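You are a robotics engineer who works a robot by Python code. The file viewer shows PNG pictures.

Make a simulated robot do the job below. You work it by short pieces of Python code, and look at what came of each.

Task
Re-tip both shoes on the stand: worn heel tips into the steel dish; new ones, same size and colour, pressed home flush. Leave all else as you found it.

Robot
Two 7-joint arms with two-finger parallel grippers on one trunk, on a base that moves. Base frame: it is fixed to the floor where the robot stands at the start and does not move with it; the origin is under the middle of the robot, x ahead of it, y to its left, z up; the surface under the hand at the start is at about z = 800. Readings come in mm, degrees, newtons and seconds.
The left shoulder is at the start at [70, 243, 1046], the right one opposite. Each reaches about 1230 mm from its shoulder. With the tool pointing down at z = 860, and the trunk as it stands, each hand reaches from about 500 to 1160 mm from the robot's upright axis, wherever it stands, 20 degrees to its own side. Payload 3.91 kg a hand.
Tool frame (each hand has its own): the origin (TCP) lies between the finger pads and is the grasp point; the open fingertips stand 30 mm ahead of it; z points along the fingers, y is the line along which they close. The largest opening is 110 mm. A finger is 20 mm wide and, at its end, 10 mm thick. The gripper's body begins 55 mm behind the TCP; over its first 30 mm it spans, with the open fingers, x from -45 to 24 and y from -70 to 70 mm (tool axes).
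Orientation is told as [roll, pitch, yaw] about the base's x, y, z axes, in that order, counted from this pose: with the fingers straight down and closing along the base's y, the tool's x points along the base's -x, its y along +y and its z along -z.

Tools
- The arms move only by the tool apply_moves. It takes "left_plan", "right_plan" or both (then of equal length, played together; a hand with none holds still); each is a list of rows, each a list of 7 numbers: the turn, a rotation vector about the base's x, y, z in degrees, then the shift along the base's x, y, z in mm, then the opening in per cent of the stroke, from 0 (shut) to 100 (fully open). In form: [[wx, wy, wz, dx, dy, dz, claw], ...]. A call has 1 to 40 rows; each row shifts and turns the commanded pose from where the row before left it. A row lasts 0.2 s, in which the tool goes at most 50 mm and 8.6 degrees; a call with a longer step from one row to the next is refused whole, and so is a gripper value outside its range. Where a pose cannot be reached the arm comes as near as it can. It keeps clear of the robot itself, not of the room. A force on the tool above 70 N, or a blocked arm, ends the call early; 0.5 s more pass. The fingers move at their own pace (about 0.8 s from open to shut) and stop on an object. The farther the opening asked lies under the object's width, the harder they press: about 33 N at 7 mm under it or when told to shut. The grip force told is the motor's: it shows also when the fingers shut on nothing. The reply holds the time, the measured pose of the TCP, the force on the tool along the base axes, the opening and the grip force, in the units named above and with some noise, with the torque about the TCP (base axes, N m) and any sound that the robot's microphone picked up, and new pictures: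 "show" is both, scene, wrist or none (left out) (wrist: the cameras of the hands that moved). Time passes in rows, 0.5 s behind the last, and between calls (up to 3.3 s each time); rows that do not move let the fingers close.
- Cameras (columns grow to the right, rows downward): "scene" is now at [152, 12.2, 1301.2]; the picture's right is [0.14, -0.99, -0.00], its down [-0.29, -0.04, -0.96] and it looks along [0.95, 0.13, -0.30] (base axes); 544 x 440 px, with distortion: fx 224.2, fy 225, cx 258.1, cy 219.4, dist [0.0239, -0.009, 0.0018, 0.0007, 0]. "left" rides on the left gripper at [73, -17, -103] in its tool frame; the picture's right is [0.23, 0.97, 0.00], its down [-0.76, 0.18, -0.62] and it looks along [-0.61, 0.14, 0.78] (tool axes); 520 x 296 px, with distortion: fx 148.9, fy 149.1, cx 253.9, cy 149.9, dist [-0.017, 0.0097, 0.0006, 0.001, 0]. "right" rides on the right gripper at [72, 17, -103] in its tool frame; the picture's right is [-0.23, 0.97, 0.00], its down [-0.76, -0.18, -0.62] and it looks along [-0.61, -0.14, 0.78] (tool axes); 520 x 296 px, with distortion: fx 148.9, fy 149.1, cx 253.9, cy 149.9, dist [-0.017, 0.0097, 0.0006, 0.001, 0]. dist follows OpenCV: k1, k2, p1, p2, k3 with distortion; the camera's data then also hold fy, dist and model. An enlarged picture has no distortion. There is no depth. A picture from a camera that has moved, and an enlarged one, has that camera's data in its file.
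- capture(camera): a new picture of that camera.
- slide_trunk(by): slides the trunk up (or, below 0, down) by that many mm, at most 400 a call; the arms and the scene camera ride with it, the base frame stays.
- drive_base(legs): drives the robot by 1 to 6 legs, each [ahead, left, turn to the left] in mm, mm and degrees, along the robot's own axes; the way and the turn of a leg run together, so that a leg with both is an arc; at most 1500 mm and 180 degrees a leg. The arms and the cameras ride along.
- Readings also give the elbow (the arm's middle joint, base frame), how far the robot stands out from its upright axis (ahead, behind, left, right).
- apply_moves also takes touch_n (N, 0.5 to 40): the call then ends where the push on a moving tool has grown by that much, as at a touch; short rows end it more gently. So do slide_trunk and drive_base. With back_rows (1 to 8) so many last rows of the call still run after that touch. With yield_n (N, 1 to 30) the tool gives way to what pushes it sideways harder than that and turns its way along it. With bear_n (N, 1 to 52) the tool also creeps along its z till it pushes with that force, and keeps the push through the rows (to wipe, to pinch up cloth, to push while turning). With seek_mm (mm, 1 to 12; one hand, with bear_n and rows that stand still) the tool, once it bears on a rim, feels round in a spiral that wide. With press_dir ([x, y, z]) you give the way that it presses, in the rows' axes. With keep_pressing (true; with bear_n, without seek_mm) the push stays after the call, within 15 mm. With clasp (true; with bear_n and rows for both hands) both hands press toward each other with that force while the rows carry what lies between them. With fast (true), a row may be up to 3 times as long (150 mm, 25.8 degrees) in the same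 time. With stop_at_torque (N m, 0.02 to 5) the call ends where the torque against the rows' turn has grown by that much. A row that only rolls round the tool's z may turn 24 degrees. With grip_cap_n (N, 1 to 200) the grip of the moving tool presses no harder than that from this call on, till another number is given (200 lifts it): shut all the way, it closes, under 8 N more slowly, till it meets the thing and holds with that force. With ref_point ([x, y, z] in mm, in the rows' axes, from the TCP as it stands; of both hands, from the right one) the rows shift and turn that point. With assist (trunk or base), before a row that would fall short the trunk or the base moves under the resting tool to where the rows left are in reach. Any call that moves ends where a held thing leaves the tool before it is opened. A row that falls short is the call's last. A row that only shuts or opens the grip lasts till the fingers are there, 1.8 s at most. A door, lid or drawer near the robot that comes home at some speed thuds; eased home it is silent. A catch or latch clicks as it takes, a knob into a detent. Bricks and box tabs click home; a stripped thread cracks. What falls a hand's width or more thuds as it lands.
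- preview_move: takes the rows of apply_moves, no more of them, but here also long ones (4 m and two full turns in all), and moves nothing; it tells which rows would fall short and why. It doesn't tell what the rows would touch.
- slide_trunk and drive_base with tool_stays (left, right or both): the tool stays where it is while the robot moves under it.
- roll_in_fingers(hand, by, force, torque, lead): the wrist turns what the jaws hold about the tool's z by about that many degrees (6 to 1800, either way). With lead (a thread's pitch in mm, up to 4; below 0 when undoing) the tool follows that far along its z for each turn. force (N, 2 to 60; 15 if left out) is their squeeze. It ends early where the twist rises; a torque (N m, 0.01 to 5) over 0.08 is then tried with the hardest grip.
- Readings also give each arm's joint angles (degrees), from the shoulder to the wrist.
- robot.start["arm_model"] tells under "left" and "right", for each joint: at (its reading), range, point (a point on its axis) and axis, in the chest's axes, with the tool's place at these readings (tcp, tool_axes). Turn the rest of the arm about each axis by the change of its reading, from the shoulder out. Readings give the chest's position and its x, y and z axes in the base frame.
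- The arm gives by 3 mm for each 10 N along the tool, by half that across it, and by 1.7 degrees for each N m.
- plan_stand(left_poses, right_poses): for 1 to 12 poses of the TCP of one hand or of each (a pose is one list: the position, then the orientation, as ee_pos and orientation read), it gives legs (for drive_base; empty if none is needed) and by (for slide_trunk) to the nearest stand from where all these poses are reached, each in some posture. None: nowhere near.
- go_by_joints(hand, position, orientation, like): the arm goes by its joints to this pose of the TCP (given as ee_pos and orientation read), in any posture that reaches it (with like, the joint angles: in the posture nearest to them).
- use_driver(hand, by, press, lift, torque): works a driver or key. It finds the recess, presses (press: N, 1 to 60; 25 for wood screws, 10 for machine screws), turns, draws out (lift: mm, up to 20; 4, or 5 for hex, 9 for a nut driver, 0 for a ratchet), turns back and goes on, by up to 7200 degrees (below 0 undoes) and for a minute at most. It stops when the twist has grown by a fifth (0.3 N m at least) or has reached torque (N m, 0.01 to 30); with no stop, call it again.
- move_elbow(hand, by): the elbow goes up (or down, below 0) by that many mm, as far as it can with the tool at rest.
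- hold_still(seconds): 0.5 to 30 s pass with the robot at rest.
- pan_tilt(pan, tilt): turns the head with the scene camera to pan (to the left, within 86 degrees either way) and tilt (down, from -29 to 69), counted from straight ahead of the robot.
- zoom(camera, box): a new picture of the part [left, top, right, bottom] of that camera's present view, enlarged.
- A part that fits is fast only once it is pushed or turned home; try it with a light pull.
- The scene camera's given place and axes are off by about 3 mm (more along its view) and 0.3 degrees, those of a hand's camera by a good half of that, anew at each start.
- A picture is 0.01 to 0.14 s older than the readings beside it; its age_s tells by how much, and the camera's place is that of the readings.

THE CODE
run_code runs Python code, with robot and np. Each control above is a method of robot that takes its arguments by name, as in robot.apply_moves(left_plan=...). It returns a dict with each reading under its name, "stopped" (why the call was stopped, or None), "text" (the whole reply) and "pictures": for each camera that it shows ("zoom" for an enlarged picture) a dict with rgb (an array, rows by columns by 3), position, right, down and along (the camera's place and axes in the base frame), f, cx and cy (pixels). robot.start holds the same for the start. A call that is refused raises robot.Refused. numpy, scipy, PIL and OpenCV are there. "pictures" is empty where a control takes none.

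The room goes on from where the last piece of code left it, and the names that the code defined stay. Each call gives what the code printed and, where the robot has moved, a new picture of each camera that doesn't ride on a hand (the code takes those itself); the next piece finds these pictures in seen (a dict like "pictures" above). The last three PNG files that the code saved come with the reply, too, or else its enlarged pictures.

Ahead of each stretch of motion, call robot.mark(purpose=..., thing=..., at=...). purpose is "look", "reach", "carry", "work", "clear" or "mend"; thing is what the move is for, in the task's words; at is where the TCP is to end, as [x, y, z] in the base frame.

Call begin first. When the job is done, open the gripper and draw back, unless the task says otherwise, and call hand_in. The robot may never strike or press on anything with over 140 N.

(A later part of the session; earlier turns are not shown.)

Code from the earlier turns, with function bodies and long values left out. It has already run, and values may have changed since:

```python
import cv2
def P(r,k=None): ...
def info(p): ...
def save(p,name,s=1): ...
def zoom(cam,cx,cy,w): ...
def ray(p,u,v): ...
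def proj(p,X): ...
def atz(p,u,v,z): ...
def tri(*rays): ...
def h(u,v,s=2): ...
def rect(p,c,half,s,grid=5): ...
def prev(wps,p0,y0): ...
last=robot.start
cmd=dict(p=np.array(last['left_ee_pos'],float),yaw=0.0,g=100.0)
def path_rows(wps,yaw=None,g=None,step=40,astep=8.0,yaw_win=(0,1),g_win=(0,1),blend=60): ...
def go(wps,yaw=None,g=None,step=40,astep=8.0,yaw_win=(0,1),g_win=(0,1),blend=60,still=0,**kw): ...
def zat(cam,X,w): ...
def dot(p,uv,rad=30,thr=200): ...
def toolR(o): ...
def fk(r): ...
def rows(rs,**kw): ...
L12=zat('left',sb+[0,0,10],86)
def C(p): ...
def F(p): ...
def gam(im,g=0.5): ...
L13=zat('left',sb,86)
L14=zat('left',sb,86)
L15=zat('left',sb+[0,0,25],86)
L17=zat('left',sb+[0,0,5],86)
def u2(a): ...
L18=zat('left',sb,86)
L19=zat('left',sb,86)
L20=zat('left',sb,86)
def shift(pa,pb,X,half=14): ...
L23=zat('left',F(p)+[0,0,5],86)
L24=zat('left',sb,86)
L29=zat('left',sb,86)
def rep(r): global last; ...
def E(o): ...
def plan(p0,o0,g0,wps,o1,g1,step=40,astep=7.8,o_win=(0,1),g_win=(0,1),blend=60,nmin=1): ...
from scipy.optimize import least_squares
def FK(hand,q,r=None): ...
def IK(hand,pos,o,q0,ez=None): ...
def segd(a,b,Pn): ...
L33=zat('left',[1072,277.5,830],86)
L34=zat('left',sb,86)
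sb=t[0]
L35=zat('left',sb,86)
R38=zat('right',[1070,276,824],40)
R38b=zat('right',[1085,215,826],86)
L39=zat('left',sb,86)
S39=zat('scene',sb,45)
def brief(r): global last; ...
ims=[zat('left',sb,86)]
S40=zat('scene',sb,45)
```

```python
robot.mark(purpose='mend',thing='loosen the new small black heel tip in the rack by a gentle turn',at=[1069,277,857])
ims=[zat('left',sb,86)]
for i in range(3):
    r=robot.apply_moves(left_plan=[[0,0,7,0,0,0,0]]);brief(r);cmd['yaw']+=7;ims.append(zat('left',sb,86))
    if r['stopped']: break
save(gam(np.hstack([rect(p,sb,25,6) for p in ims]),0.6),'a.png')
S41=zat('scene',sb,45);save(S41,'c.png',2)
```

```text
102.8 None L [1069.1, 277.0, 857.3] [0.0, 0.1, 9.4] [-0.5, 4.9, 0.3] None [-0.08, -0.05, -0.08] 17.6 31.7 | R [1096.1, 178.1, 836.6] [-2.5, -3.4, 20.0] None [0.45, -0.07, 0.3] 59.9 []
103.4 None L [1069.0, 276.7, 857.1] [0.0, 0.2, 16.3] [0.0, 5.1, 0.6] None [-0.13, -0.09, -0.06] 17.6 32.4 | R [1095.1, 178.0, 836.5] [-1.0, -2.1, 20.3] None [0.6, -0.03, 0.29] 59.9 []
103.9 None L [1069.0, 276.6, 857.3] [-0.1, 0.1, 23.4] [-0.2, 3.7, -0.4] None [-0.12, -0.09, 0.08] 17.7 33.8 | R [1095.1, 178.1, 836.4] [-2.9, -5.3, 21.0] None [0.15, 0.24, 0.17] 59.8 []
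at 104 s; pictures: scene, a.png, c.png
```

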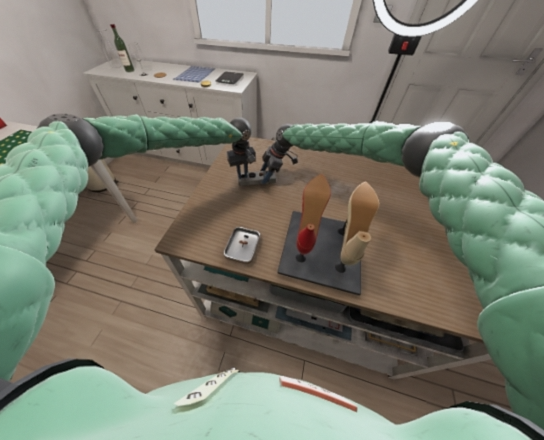

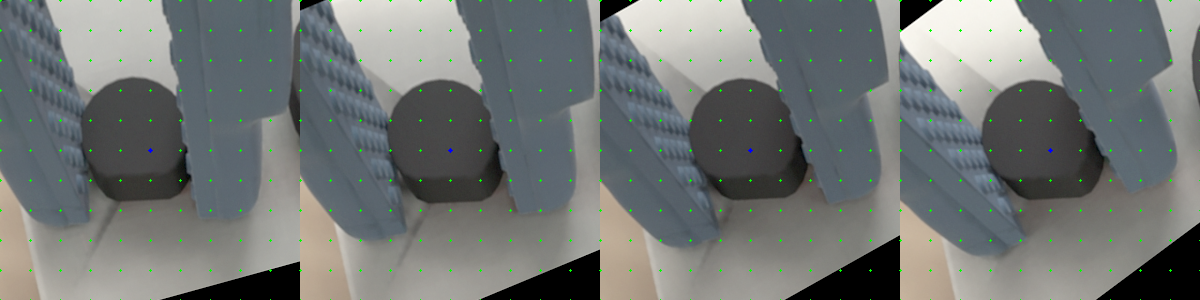

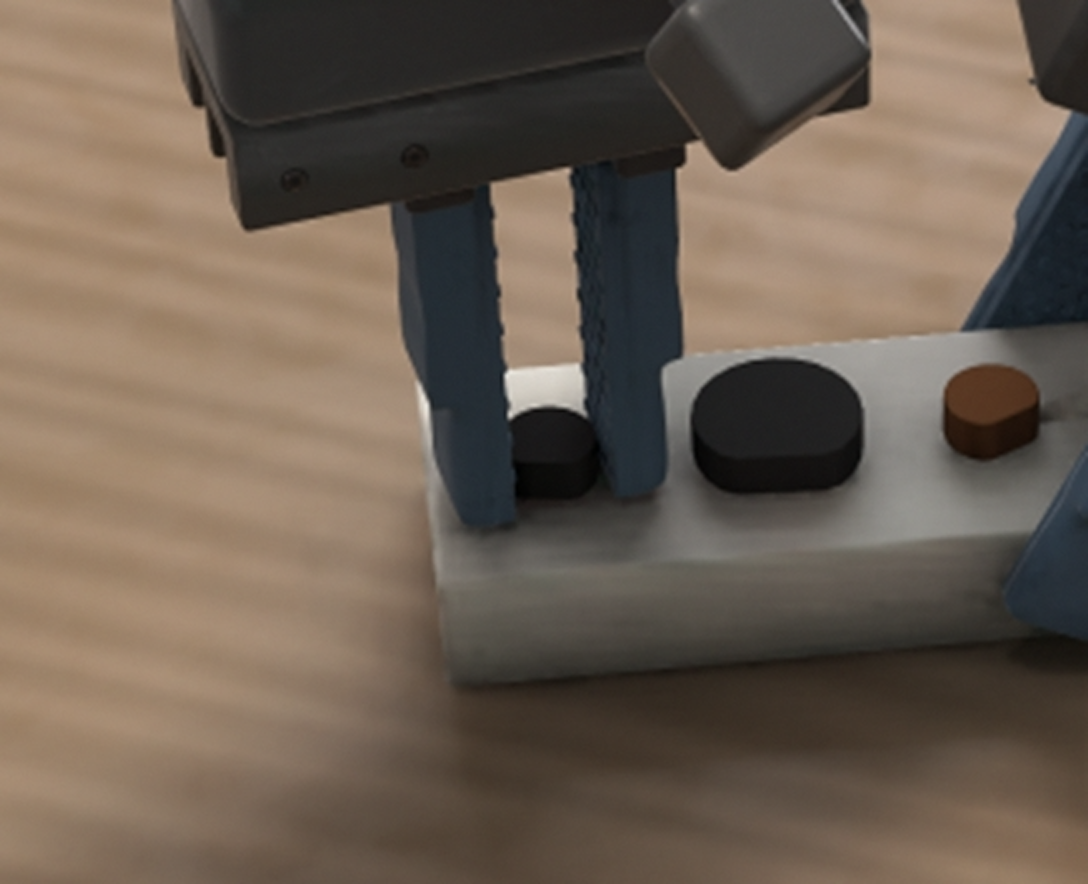

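```python
def tip_in_rack(p,c,ryaw,dbg=False):
    # returns distance of the tip's axis from the rack's left end and far side
    n=u2(ryaw);l=u2(ryaw+90);c=np.array(c,float)
    img=p['rgb'].astype(np.float32)
    def samp(X):
        uv=proj(p,X).astype(np.float32);ok=(uv[:,0]>1)&(uv[:,0]<img.shape[1]-2)&(uv[:,1]>1)&(uv[:,1]<img.shape[0]-2)
        return cv2.remap(img,uv[None,:,0],uv[None,:,1],cv2.INTER_LINEAR)[0],ok
    def edge(d,e,rng_,r0):
        out=[]
        for a in rng_:
            s=np.arange(r0-8,r0+8,0.05);X=np.r_[c[:2],822.3]+a*e+s[:,None]*d;v,ok=samp(X)
            w=(v[:,0]-v[:,2])/(v[:,0]+1);g=np.convolve(w,np.r_[np.ones(8),-np.ones(8)]/8,'same');g[:12]=0;g[-12:]=0
            i=np.argmax(g)
            if g[i]>0.12 and ok[i-11:i+11].all() and w[i-11]>-0.03 and w[i+11]>0.2 and v[i-11,0]>110: out.append((a,s[i]))
        out=np.array(out)
        if len(out)<4: return np.nan,np.nan
        k=np.polyfit(out[:,0],out[:,1],1);return k[1],np.degrees(np.arctan(k[0]))
    # tip's top: dark blob, far arc
    im=rect(p,np.r_[c[:2],830.5],20,20,0).astype(float);m=((im.max(2)<55)&(np.abs(im[...,2]-im[...,0])<7)&(im.max(2)>2)).astype(np.uint8)
    m=cv2.morphologyEx(cv2.morphologyEx(m,cv2.MORPH_CLOSE,np.ones((7,7))),cv2.MORPH_OPEN,np.ones((9,9)))
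    cs=max(cv2.findContours(m,cv2.RETR_EXTERNAL,cv2.CHAIN_APPROX_NONE)[0],key=cv2.contourArea)[:,0]
    xy=np.stack([c[0]-(cs[:,1]-399.5)/20,c[1]-(cs[:,0]-399.5)/20],1)
    v=c[:2]-p['position'][:2];v/=np.linalg.norm(v);s=xy@v;arc=xy[s>s.max()-4]
    cc=least_squares(lambda x:np.linalg.norm(arc-x,axis=1)-8.95,xy.mean(0),loss='soft_l1',f_scale=.1).x
    c=np.r_[cc,0];a,aa=edge(l,n,np.arange(-24,27,1.),24);b,bb=edge(n,l,np.arange(-35,20,1.),31)
    return np.round([a,b,ryaw+aa,ryaw-bb],2),cc
L42=zat('left',sb,110)
for nme,p,c,y in (('L12',L12,[1072,278],12.5),('L13',L13,[1071.5,280],12.5),('L14',L14,[1070,278],16.5),('L17',L17,[1077,281],19),('L18',L18,[1077,282],19),('L19',L19,[1079,281],11.5),('L20',L20,[1079,281],8),('L23',L23,[1081,281],8),('L24',L24,[1078,282],8),('L29',L29,[1076,282],-5.3),('L33',L33,[1070,277],12.5),('L34',L34,[1070,277],12.5),('L35',L35,[1073,276],12.5),('L39',L39,[1072,276],12.5),('now',L42,[1071.5,278],12.5)):
    print(nme,tip_in_rack(p,c,y))
save(gam(rect(L42,[1071.5,278,822.3],45,10),0.8),'a.png')
```

```text
L12 (array([  nan, 28.41,   nan, 12.42]), array([1074.63,  276.25]))
L13 (array([24.69, 30.85, 12.66, 12.19]), array([1071.21,  280.25]))
L14 (array([ nan, 35.7,  nan, 16.5]), array([1062.97,  292.  ]))
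L17 (array([23.14,   nan, 18.84,   nan]), array([1077.26,  281.81]))
L18 (array([nan, nan, nan, nan]), array([1092.48,  287.73]))
L19 (array([nan, nan, nan, nan]), array([1094.18,  287.11]))
L20 (array([nan, nan, nan, nan]), array([1094.  ,  286.71]))
L23 (array([nan, nan, nan, nan]), array([1095.9 ,  287.13]))
L24 (array([22.73,   nan,  7.23,   nan]), array([1078.22,  282.38]))
L29 (array([22.6 , 32.7 , -5.51, -5.21]), array([1075.62,  281.91]))
L33 (array([22.98,   nan, 12.48,   nan]), array([1070.17,  277.05]))
L34 (array([23.05,   nan, 12.77,   nan]), array([1069.94,  277.54]))
L35 (array([nan, nan, nan, nan]), array([1089.6 ,  280.64]))
L39 (array([22.43,   nan, 12.91,   nan]), array([1088.38,  280.55]))
now (array([nan, nan, nan, nan]), array([1085.11,  288.17]))
at 104 s; pictures: a.png
```

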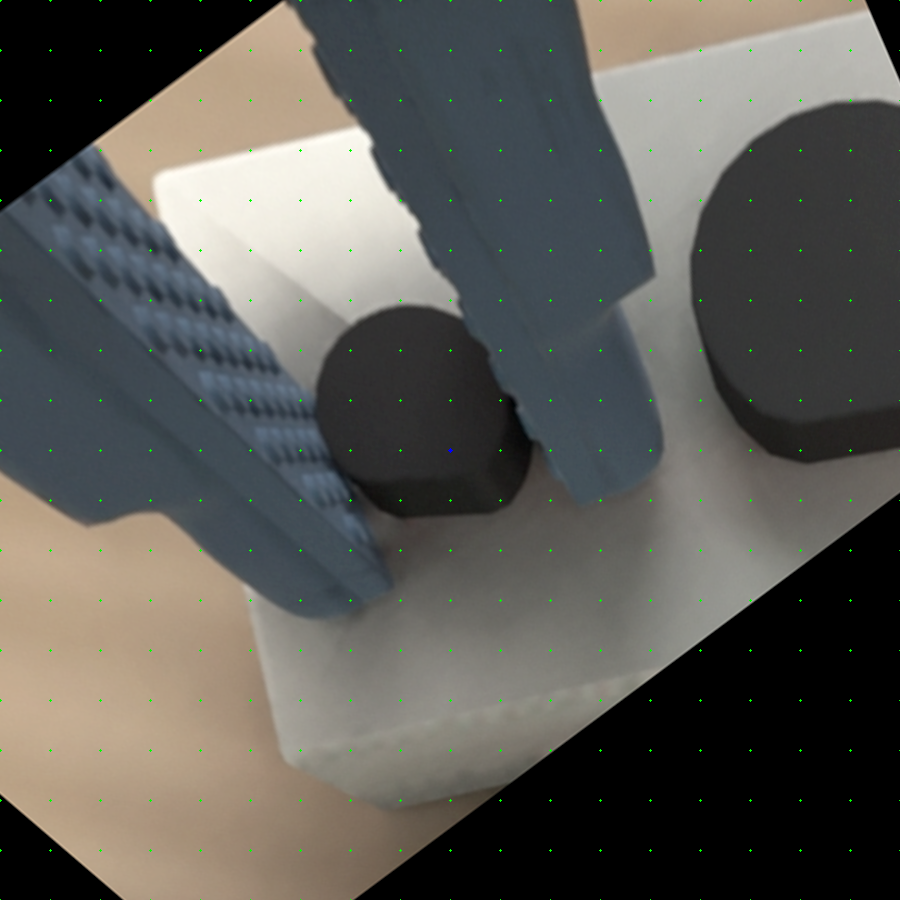

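```python
robot.mark(purpose='mend',thing='ease the wedged new small black heel tip back to the middle of its hole',at=[1072,275,857])
r=robot.apply_moves(left_plan=[[0,0,7,0,0,0,0]]*4);brief(r);cmd['yaw']+=28
cc=np.array([1071.5,278,822.3]);ims=[zat('left',sb,110)]
d=u2(-35);fmax=0
for i in range(7):
    if r['stopped'] or r['left_opening']<16.7: break
    r=robot.apply_moves(left_plan=[[0,0,0,*map(float,0.9*d),0]]+[[0,0,0,0,0,0,0]]*2);brief(r);cmd['p']=cmd['p']+0.9*d
    ims.append(zat('left',sb,110));f=-np.dot(r['left_mean force'],d)
    if f>18 or (fmax>5 and f<0.6*fmax): break
    fmax=max(f,fmax)
tl=[rect(p,cc,40,3.75) for p in ims];tl+=[tl[0]*0]*(8-len(tl))
save(gam(np.vstack([np.hstack(tl[:4]),np.hstack(tl[4:])]),0.7),'a.png')
save(gam(rect(ims[-1],cc,45,10),0.8),'b.png')
S43=zat('scene',sb+[0,-20,20],70);save(S43,'c.png',2)
```

```text
105.0 None L [1068.4, 276.7, 857.6] [-0.2, -0.2, 51.5] [3.2, 0.9, 0.1] None [-0.1, -0.19, 0.15] 17.4 32.8 | R [1096.7, 177.6, 836.6] [-4.9, -3.7, 21.9] None [0.27, 0.75, 0.45] 60.0 []
105.6 None L [1069.5, 277.1, 857.7] [0.0, -0.4, 51.6] [1.1, 3.5, 0.5] [0.75, 2.51, -0.08] [0.03, -0.12, 0.19] 17.3 32.7 | R [1096.8, 177.4, 836.5] [-0.4, -1.6, 19.1] [-2.3, -1.83, 16.82] [-0.11, 0.41, 0.06] 59.8 []
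106.3 None L [1069.3, 275.7, 857.7] [0.0, -0.2, 51.4] [-0.4, 4.0, -0.9] [0.08, 2.94, -0.1] [0.11, -0.02, 0.16] 17.3 33.7 | R [1095.7, 179.1, 835.5] [-1.5, -3.8, 19.0] [-1.91, -1.96, 18.23] [0.44, 0.3, 0.21] 59.8 []
107.0 None L [1069.4, 275.4, 857.8] [0.1, -0.3, 51.5] [0.7, 1.8, 0.3] [0.16, 3.09, 0.15] [0.08, 0.0, 0.18] 17.3 33.5 | R [1095.8, 178.9, 835.3] [0.4, -2.3, 17.4] [-1.35, -2.17, 17.3] [-0.03, 0.44, -0.14] 59.8 []
107.7 None L [1070.3, 274.9, 857.6] [0.2, -0.3, 51.5] [-1.8, 3.6, -0.2] [-1.58, 3.64, 0.95] [0.0, -0.06, 0.16] 17.3 33.3 | R [1096.1, 178.6, 835.1] [-0.4, -4.2, 18.8] [0.07, -3.23, 16.92] [-0.15, 0.73, -0.25] 59.8 []
108.8 None L [1070.9, 275.1, 858.2] [0.2, -0.3, 51.5] [-0.7, 2.8, 0.1] [-1.85, 4.04, 0.34] [0.08, 0.02, 0.13] 17.3 34.1 | R [1096.5, 176.8, 835.5] [-1.2, -3.4, 17.6] [0.99, -3.51, 16.59] [-0.19, 0.44, -0.05] 59.8 []
109.5 None L [1071.3, 274.9, 858.0] [0.2, -0.3, 51.5] [1.7, -0.6, -0.5] [-2.66, 4.87, 0.95] [0.05, 0.08, 0.05] 17.3 32.5 | R [1096.8, 176.8, 835.3] [0.2, -2.6, 16.8] [0.82, -4.82, 18.16] [0.17, -0.16, -0.15] 59.8 []
110.2 None L [1073.4, 275.0, 856.1] [0.3, -0.2, 51.5] [-2.9, 5.2, 1.1] [-3.06, 4.5, 1.1] [0.07, 0.12, 0.18] 17.3 34.2 | R [1097.0, 176.8, 835.0] [2.8, -3.3, 15.6] [1.44, -4.8, 17.37] [-0.17, 0.46, -0.29] 59.8 []
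at 110 s; pictures: scene, a.png, b.png, c.png
```

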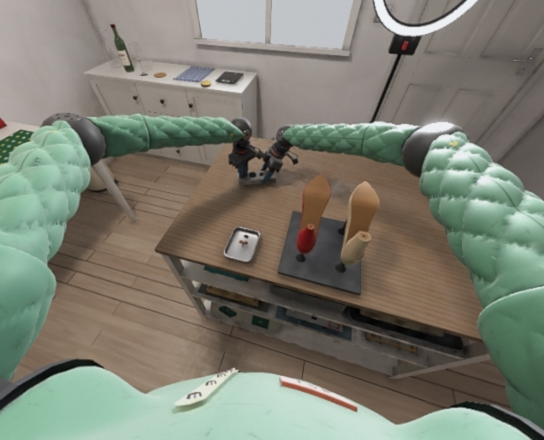

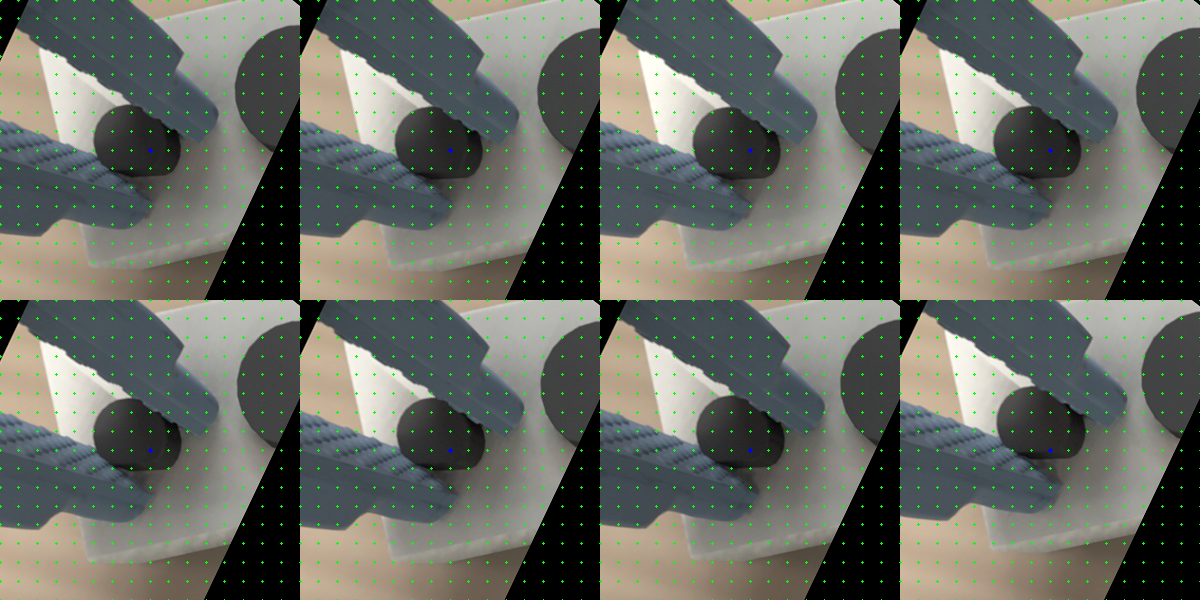

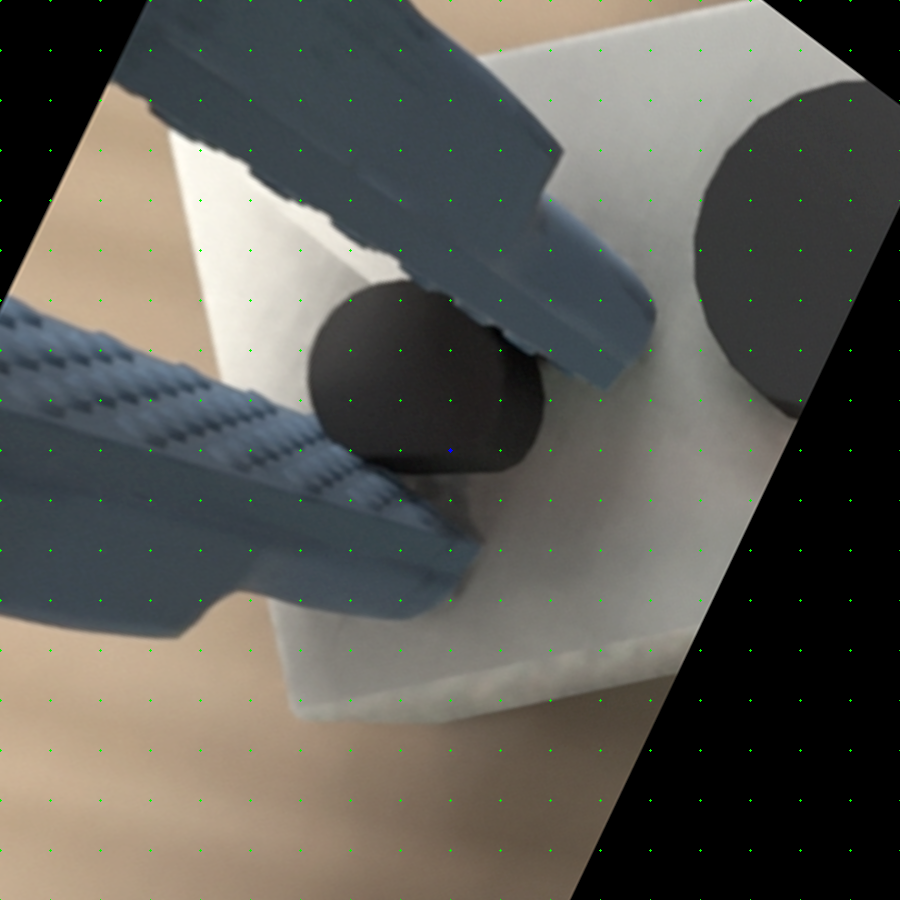

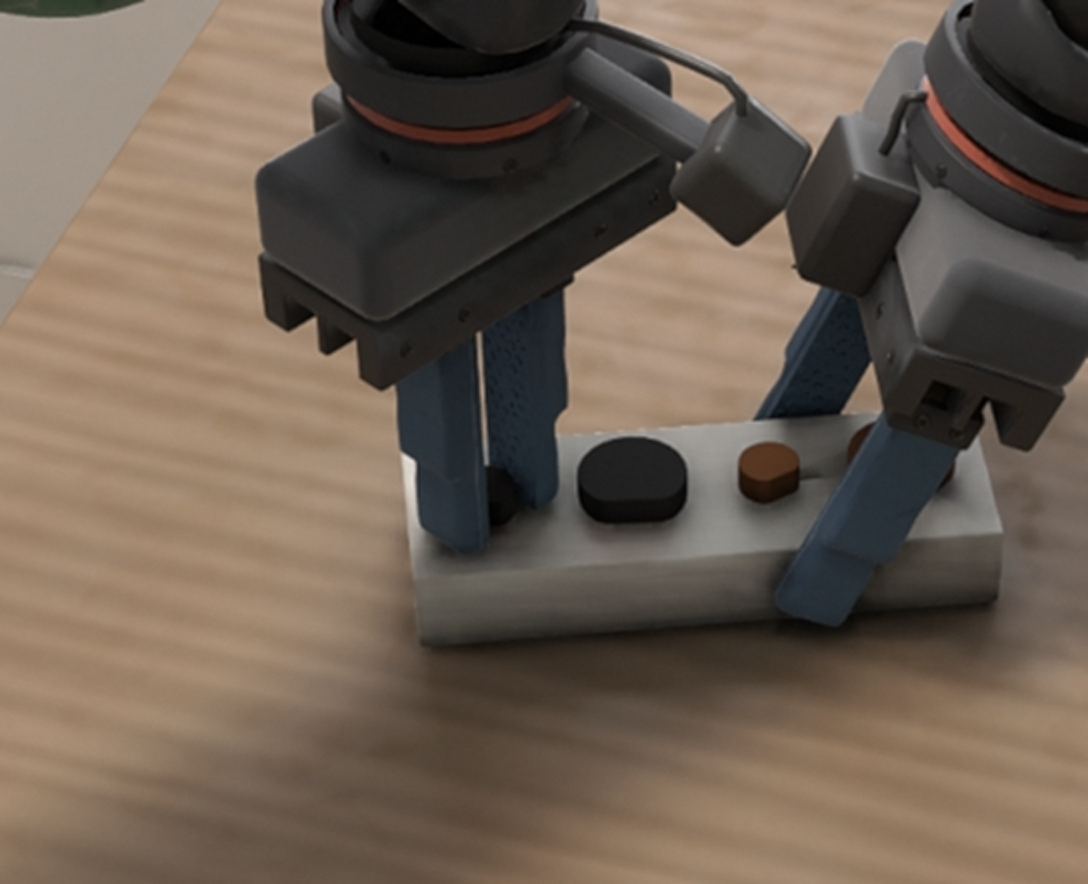

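```python
r=robot.apply_moves(left_plan=[[0,0,-8,-0.5,0,0,0]]*3);brief(r);cmd['yaw']-=24;cmd['p']=cmd['p']+[-1.5,0,0]
ims=[zat('left',sb,110)]
d=u2(-70);fmax=0;npush=0
for i in range(11):
    if r['stopped'] or r['left_opening']<16.6: break
    r=robot.apply_moves(left_plan=[[0,0,0,*map(float,1.5*d),0]]+[[0,0,0,0,0,0,0]]*2);brief(r);cmd['p']=cmd['p']+1.5*d;npush+=1
    ims.append(zat('left',sb,110));f=-np.dot(r['left_mean force'],d)
    if f>24 or (fmax>8 and f<0.7*fmax): break
    fmax=max(f,fmax)
tl=[rect(p,cc,40,3.75,0) for p in ims];tl+=[tl[0]*0]*(12-len(tl))
save(gam(np.vstack([np.hstack(tl[:4]),np.hstack(tl[4:8]),np.hstack(tl[8:])]),0.7),'a.png')
save(gam(rect(ims[-1],cc,45,10),0.8),'b.png')
S44=zat('scene',sb+[0,-40,0],60);save(S44,'c.png',2)
```

```text
111.2 None L [1071.4, 274.2, 855.8] [0.3, 0.2, 27.0] [-6.2, 11.8, -0.4] None [0.07, 0.01, 0.06] 17.8 32.0 | R [1096.0, 176.6, 834.9] [2.1, -9.3, 21.8] None [0.25, -0.13, -0.39] 60.0 []
111.9 None L [1072.1, 273.7, 857.0] [0.4, 0.2, 27.1] [-2.1, 12.0, 0.9] [-1.94, 7.1, 0.55] [0.33, 0.09, -0.12] 17.8 33.1 | R [1097.0, 176.5, 834.8] [2.2, -6.4, 18.1] [1.54, -6.29, 18.09] [-0.5, -0.09, 0.22] 60.0 []
113.0 None L [1072.2, 273.2, 858.0] [0.7, 0.1, 27.0] [-0.4, 11.4, 0.4] [-2.3, 9.9, 0.65] [0.33, 0.02, -0.14] 17.9 32.9 | R [1096.3, 174.2, 835.3] [-1.7, -9.4, 21.4] [1.98, -8.39, 18.02] [-0.49, 0.17, 0.27] 59.7 []
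114.1 None L [1072.5, 270.9, 857.2] [0.8, 0.0, 27.0] [-3.7, 10.7, -0.3] [-2.46, 11.07, 0.29] [0.5, 0.22, -0.04] 17.3 32.9 | R [1096.0, 173.0, 834.5] [1.8, -8.3, 17.6] [1.38, -8.99, 17.32] [-1.05, 0.05, -0.29] 60.0 []
114.8 None L [1073.0, 270.5, 857.2] [0.8, 0.0, 27.1] [-3.6, 15.1, 0.2] [-3.94, 12.45, 0.14] [0.39, 0.06, -0.18] 17.1 33.4 | R [1096.1, 172.6, 834.2] [2.9, -10.4, 17.8] [3.71, -10.98, 15.95] [-0.06, 0.35, 0.21] 60.0 []
115.7 None L [1073.9, 269.6, 858.0] [0.8, -0.4, 27.2] [-2.9, 11.3, -0.5] [-3.17, 12.73, 0.03] [0.33, 0.1, 0.02] 16.8 33.1 | R [1096.2, 173.8, 833.6] [2.8, -9.6, 17.4] [2.99, -10.28, 18.15] [0.13, 0.41, 0.17] 60.0 []
116.5 None L [1073.8, 268.4, 858.0] [0.9, -0.4, 27.2] [-4.0, 12.6, -0.6] [-3.78, 12.89, 0.09] [0.47, 0.13, 0.0] 16.8 32.8 | R [1096.3, 173.5, 833.5] [4.4, -9.2, 16.3] [2.71, -10.05, 17.21] [-0.33, -0.07, -0.18] 60.0 []
117.2 None L [1073.8, 268.1, 858.1] [1.0, -0.4, 27.2] [-2.9, 14.3, 0.9] [-3.38, 14.84, 0.23] [0.47, 0.1, 0.06] 16.8 33.0 | R [1096.2, 173.3, 833.4] [2.1, -12.9, 19.2] [2.59, -11.46, 17.94] [0.25, 0.37, 0.34] 60.0 []
117.9 None L [1075.3, 268.7, 857.0] [1.3, -0.2, 27.3] [-4.6, 17.4, -0.6] [-5.27, 16.2, 0.87] [0.58, 0.13, 0.05] 16.8 32.8 | R [1097.7, 173.8, 833.0] [2.0, -13.2, 18.3] [3.17, -13.21, 17.91] [0.28, 0.17, 0.24] 60.0 []
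118.8 None L [1075.4, 267.5, 858.2] [1.4, -0.3, 27.4] [-3.3, 17.6, 0.4] [-4.53, 18.74, 0.89] [0.59, 0.13, 0.07] 16.8 33.1 | R [1098.0, 172.7, 832.6] [3.2, -14.5, 17.4] [2.18, -14.75, 17.09] [-0.29, -0.23, -0.15] 60.0 []
119.6 None L [1075.7, 266.7, 857.5] [1.5, -0.4, 27.3] [-4.5, 20.6, 2.9] [-5.27, 19.81, 1.67] [0.66, 0.14, 0.03] 16.8 33.4 | R [1098.3, 172.2, 832.5] [3.1, -15.3, 16.6] [2.84, -16.32, 17.9] [-0.08, -0.37, -0.06] 60.0 []
120.3 None L [1077.7, 265.3, 857.9] [1.8, -0.3, 27.4] [-6.1, 22.3, 1.2] [-5.6, 22.2, 1.37] [0.69, 0.18, 0.09] 16.8 32.4 | R [1097.5, 172.2, 833.2] [1.0, -19.1, 18.0] [2.61, -17.61, 18.14] [-0.03, 0.05, -0.08] 60.0 []
at 120 s; pictures: scene, a.png, b.png, c.png
```

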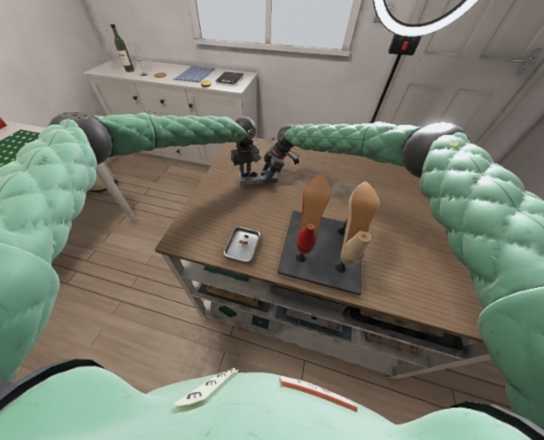

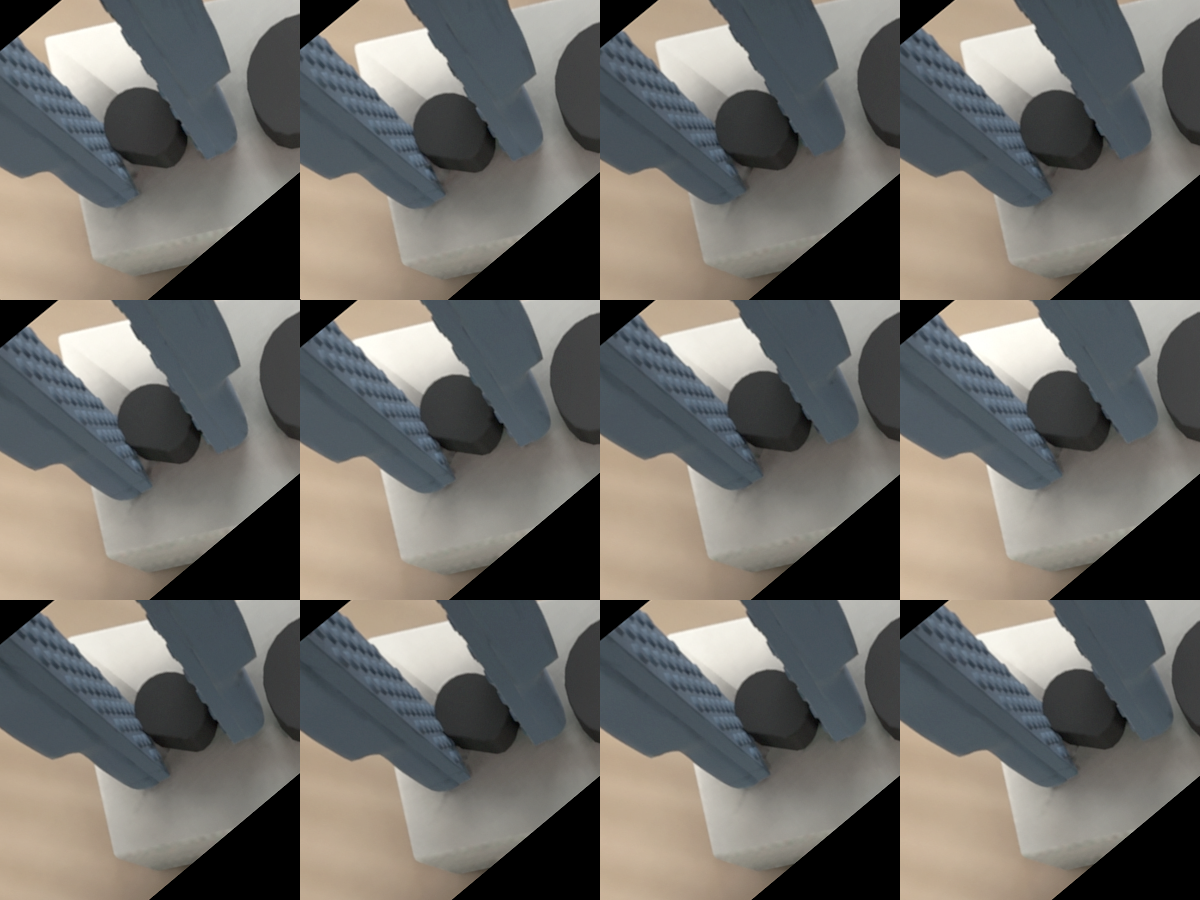

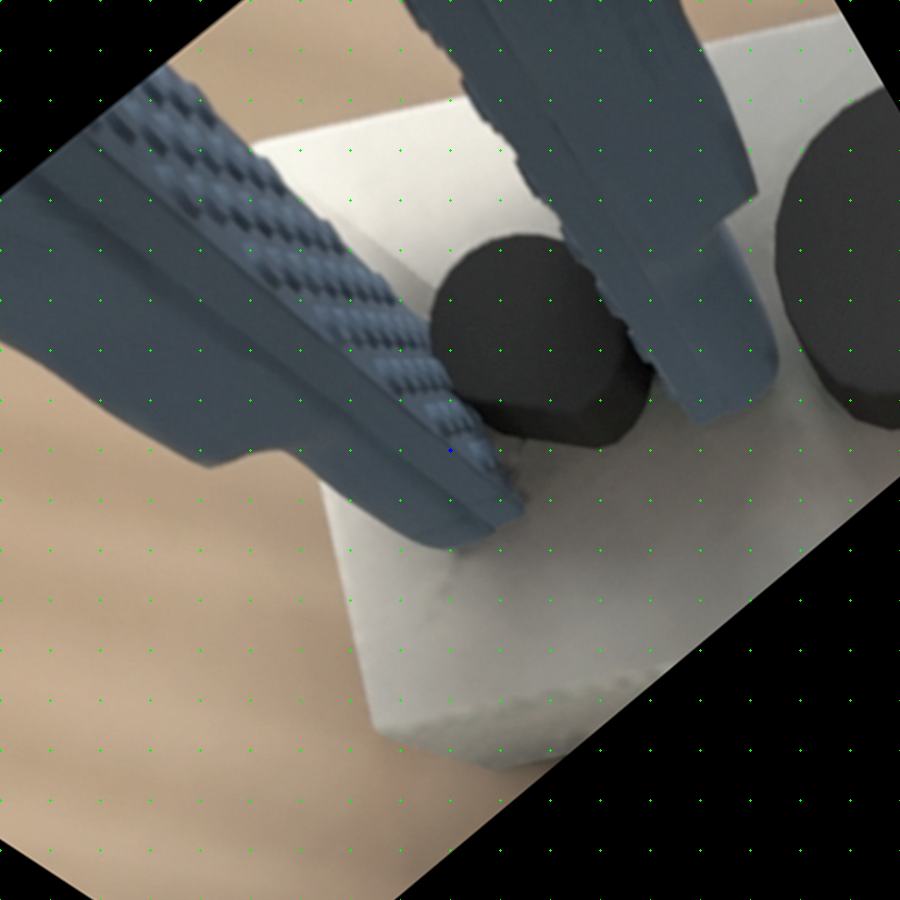

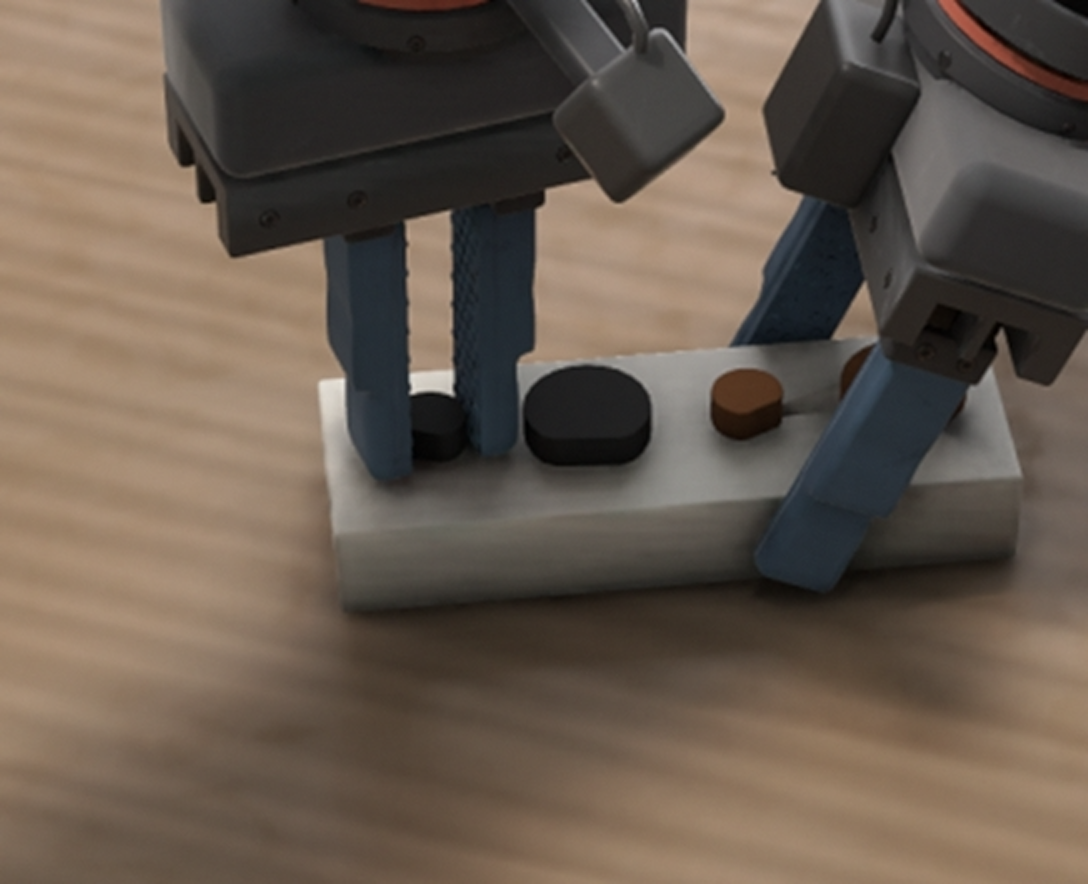

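```python
for i in range(8):
    f=np.array(last['left_mean force'])*[1,1,0]
    if np.linalg.norm(f)<1.5: break
    s=f*0.36
    if np.linalg.norm(s)<0.8: s*=0.8/np.linalg.norm(s)
    r=robot.apply_moves(left_plan=[[0,0,0,*map(float,s/2),0]]*2+[[0,0,0,0,0,0,0]]*2);brief(r);cmd['p']=cmd['p']+s
L45=zat('left',sb,110)
if np.linalg.norm(np.array(last['left_mean force'])[:2])<2:
    robot.mark(purpose='work',thing='draw the new small black heel tip out of the rack',at=[1073,273,892])
    r=robot.apply_moves(left_plan=[[0,0,0,0,0,1.7,0]]*3);brief(r);cmd['p']=cmd['p']+[0,0,5.1]
L46=zat('left',sb,110)
save(gam(np.hstack([rect(L45,cc,40,7),rect(L46,cc,40,7)]),0.8),'b.png')
S46=zat('scene',sb+[0,-20,0],45);save(S46,'c.png',2)
```

```text
121.2 None L [1074.5, 266.5, 856.9] [0.7, -0.3, 27.2] [-0.4, 8.3, -1.5] [-0.36, 9.18, 0.85] [0.26, 0.03, -0.02] 16.8 32.5 | R [1097.3, 171.8, 832.0] [3.1, -13.7, 15.8] [2.58, -14.04, 18.63] [0.0, 0.41, 0.17] 60.2 []
122.1 None L [1073.9, 268.8, 858.2] [0.5, -0.3, 27.0] [-1.4, 6.3, 2.8] [-1.37, 5.86, 1.34] [0.16, 0.06, 0.04] 16.8 32.6 | R [1096.1, 174.8, 833.0] [3.4, -10.1, 16.9] [2.34, -9.79, 17.04] [-0.11, 0.66, 0.16] 59.8 []
123.2 None L [1074.4, 270.5, 858.1] [0.2, -0.1, 27.1] [0.2, 1.3, 0.1] [-0.57, 1.43, 0.67] [0.05, -0.03, -0.02] 16.8 32.9 | R [1096.1, 177.7, 832.3] [-0.4, -7.0, 18.1] [1.53, -6.24, 17.34] [-0.06, 0.01, 0.01] 59.8 []
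124.0 None L [1074.1, 271.5, 857.8] [0.2, -0.1, 27.1] [-1.5, 0.9, -0.2] [-0.36, 0.66, 0.08] [0.04, 0.02, -0.04] 16.8 33.4 | R [1096.1, 177.0, 832.3] [2.2, -3.6, 16.6] [0.75, -3.44, 18.23] [-0.27, 0.49, -0.06] 59.8 []
124.9 None L [1074.1, 271.8, 863.1] [0.2, -0.1, 27.1] [0.8, 1.3, -0.4] None [0.03, -0.01, 0.03] 16.8 32.1 | R [1096.1, 177.4, 832.1] [-2.1, -3.2, 20.3] None [0.6, -0.26, 0.08] 59.8 []
at 125 s; pictures: scene, b.png, c.png
```

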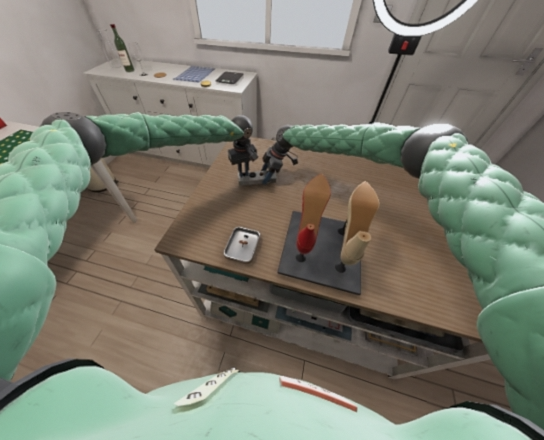

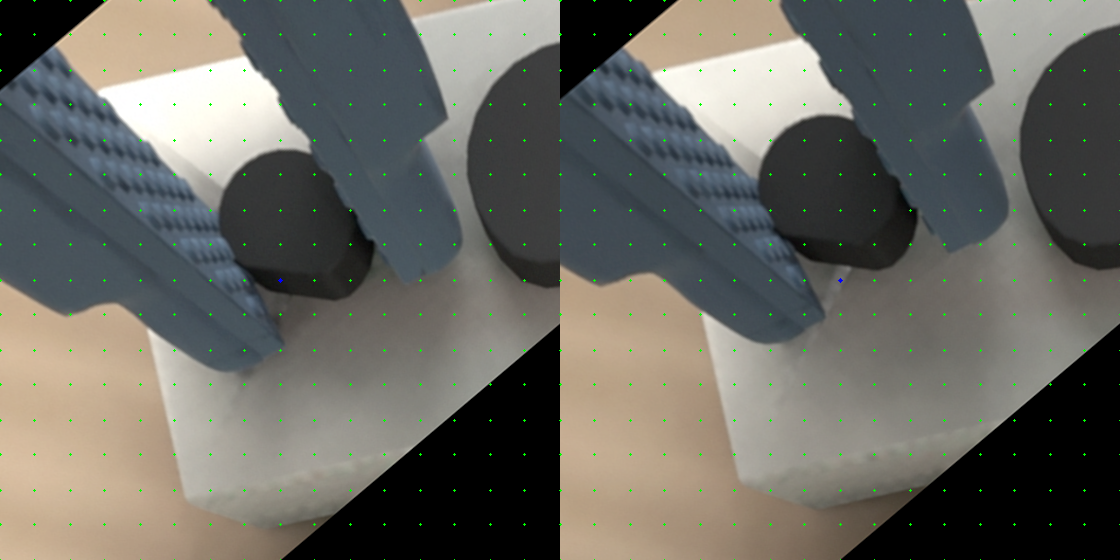

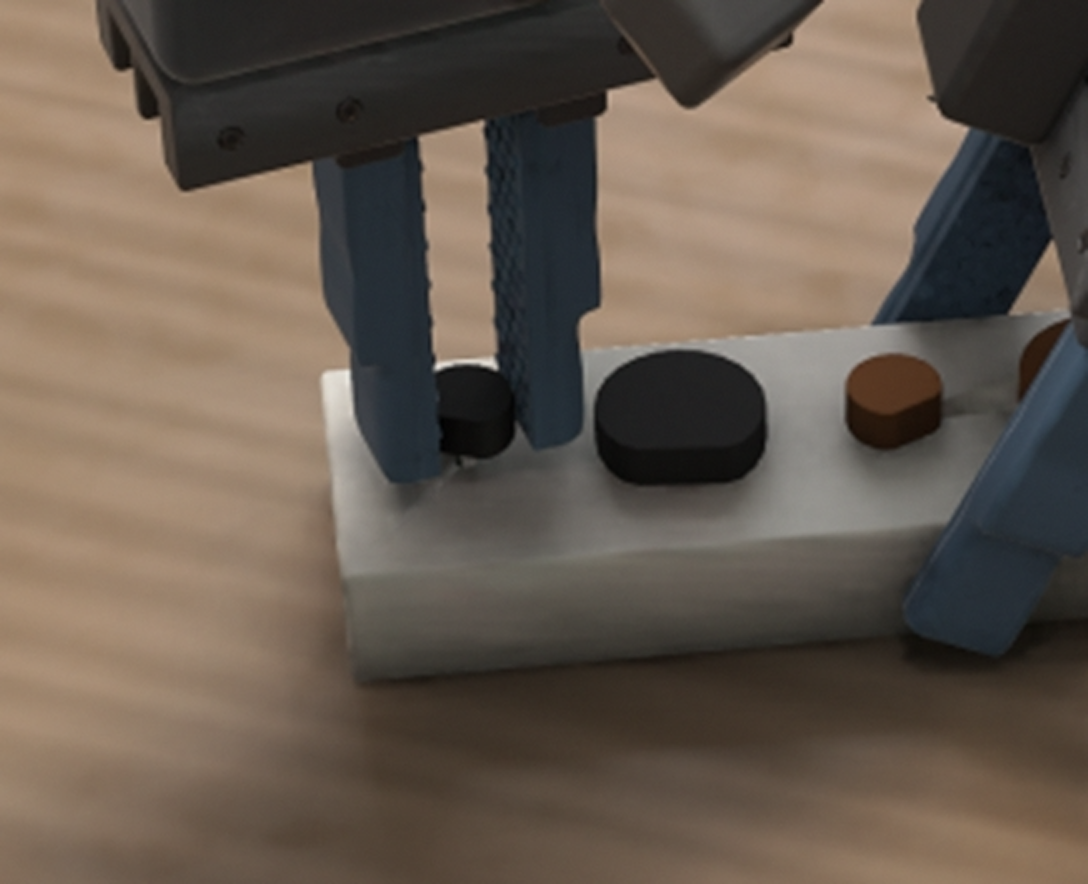

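```python
r=robot.apply_moves(left_plan=[[0,0,0,0,0,z,0] for z in (3,4,4,5,6,6)]);brief(r)
p=P(robot.capture(camera='left'));f=F(p);print(f)
L47=zat('left',f+[0,0,3],60);save(gam(rect(L47,f+[0,0,7],25,14),0.7),'a.png')
S47=zat('scene',f,45);save(S47,'c.png',2)
R47=P(robot.capture(camera='right'));save(R47,'b.png',2)
```

```text
126.5 None L [1074.6, 273.7, 892.3] [0.1, -0.1, 27.1] [-0.6, -0.7, 0.2] None [-0.02, 0.01, 0.03] 16.8 33.1 | R [1095.6, 176.8, 831.7] [1.3, -0.9, 16.2] None [0.59, -0.56, -0.13] 59.8 []
[1077.44  273.83  858.17]
at 127 s; pictures: scene, a.png, c.png, b.png
```

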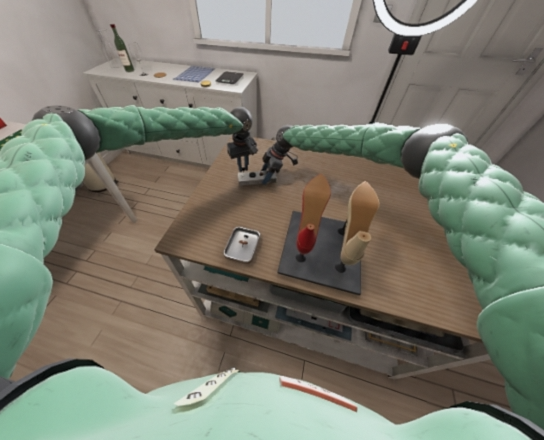

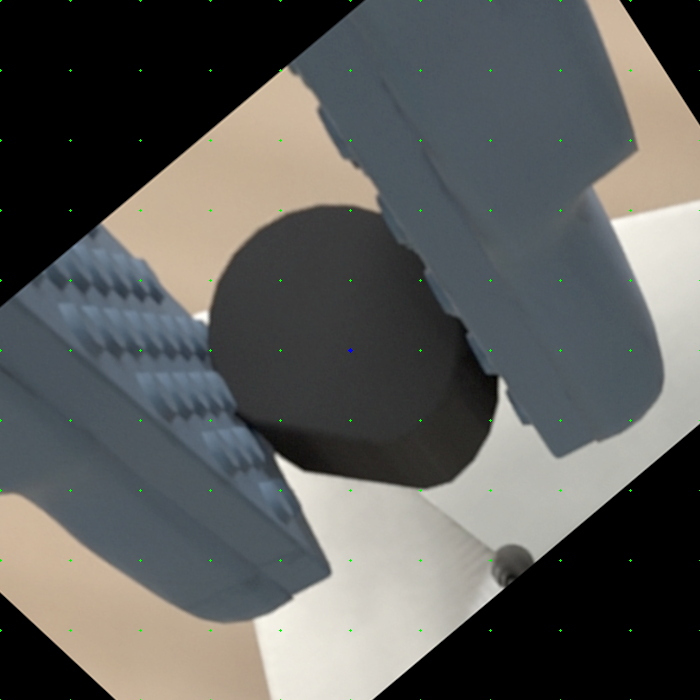

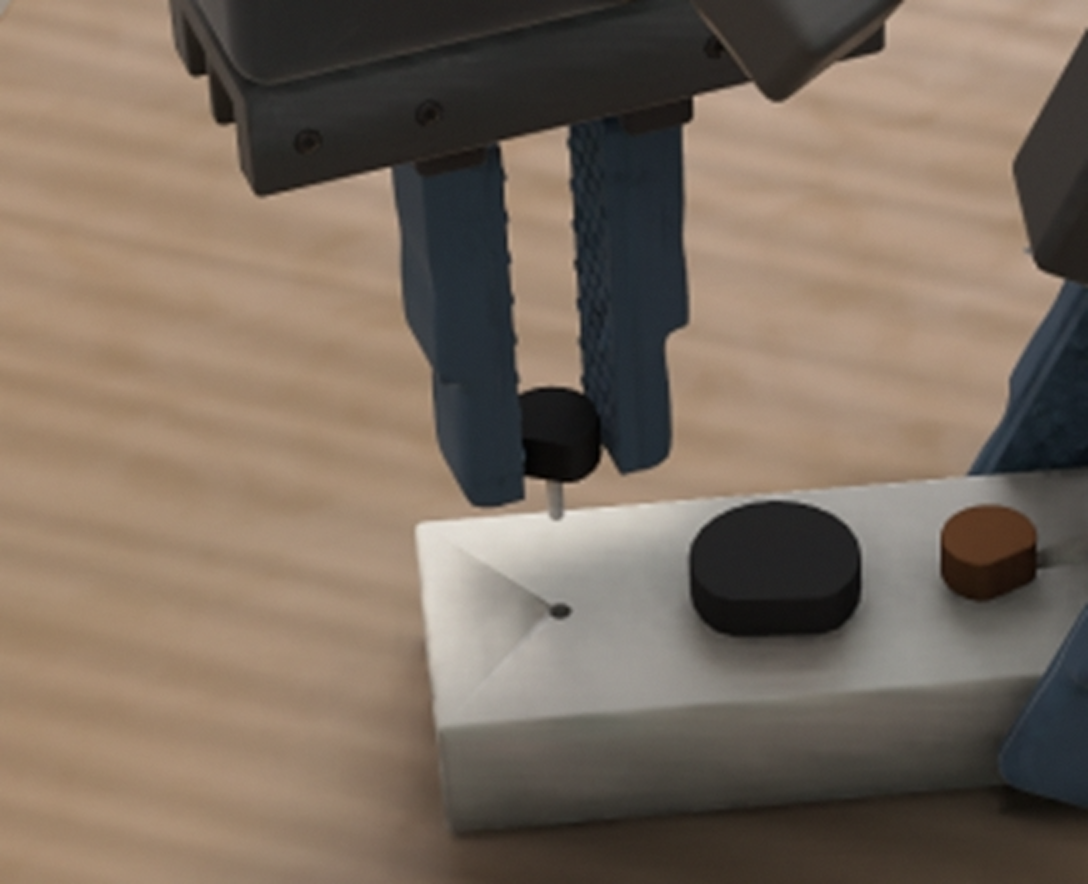

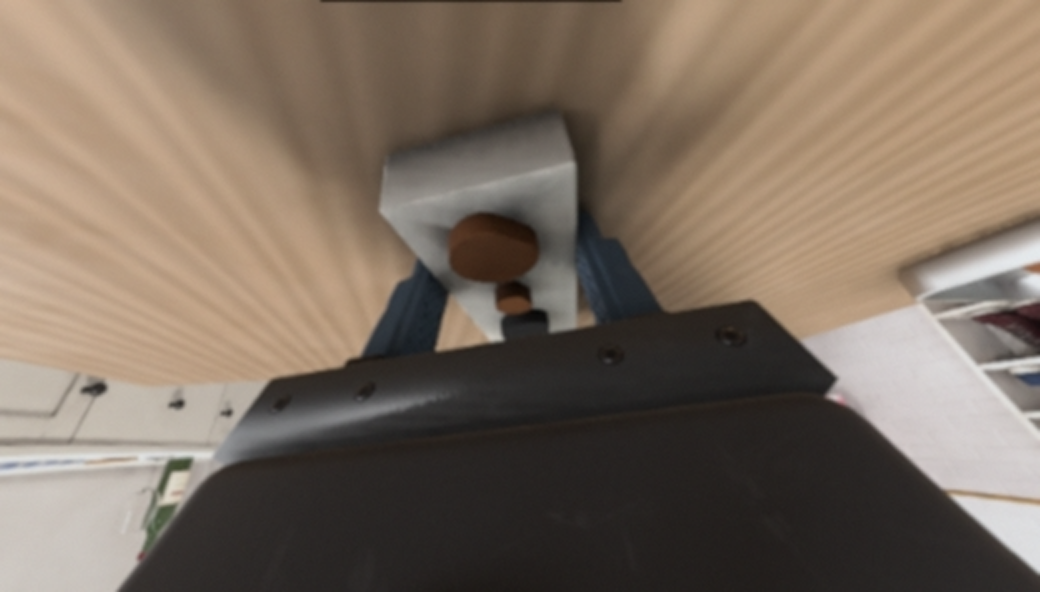

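```python
r47=last
robot.mark(purpose='clear',thing='rack of new heel tips',at=[1100,160,880])
r=robot.apply_moves(right_plan=[[0,0,0,0,0,0,0]]*4,bear_n=1,press_dir=[0,0,-1]);brief(r)
if r['right_force'][2]<6:
    r=robot.apply_moves(right_plan=[[0,0,0,0,0,1.5,70]]);brief(r)
S48=zat('scene',[1085,215,840],70);save(S48,'c.png',2)
o=last['left_orientation']
rl=plan(last['left_ee_pos'],o,0,[[1065,290,1000],[800,230,1110],[657,35.5,1105],[657,35.5,1088]],[0,0,204.9],0,o_win=(0.18,0.96),blend=80)
print(len(rl),robot.preview_move(left_plan=rl)['text'])
```

```text
127.7 None L [1075.0, 273.7, 891.8] [0.1, -0.1, 27.1] [-1.0, -0.1, -0.5] [-0.03, -0.25, -0.04] [-0.03, 0.0, 0.0] 16.8 33.2 | R [1094.2, 178.7, 832.3] [-0.4, 0.1, -0.5] [0.27, -0.76, 4.49] [0.21, 0.01, -0.11] 59.8 []
128.3 None L [1074.8, 273.6, 891.9] [0.1, -0.1, 27.1] [0.5, 0.1, -0.8] None [0.0, -0.01, 0.0] 16.8 33.1 | R [1093.6, 178.4, 833.4] [-0.2, 0.6, 0.2] None [0.0, 0.01, 0.0] 77.0 []
31 every row is in reach
at 128 s; pictures: scene, c.png
```

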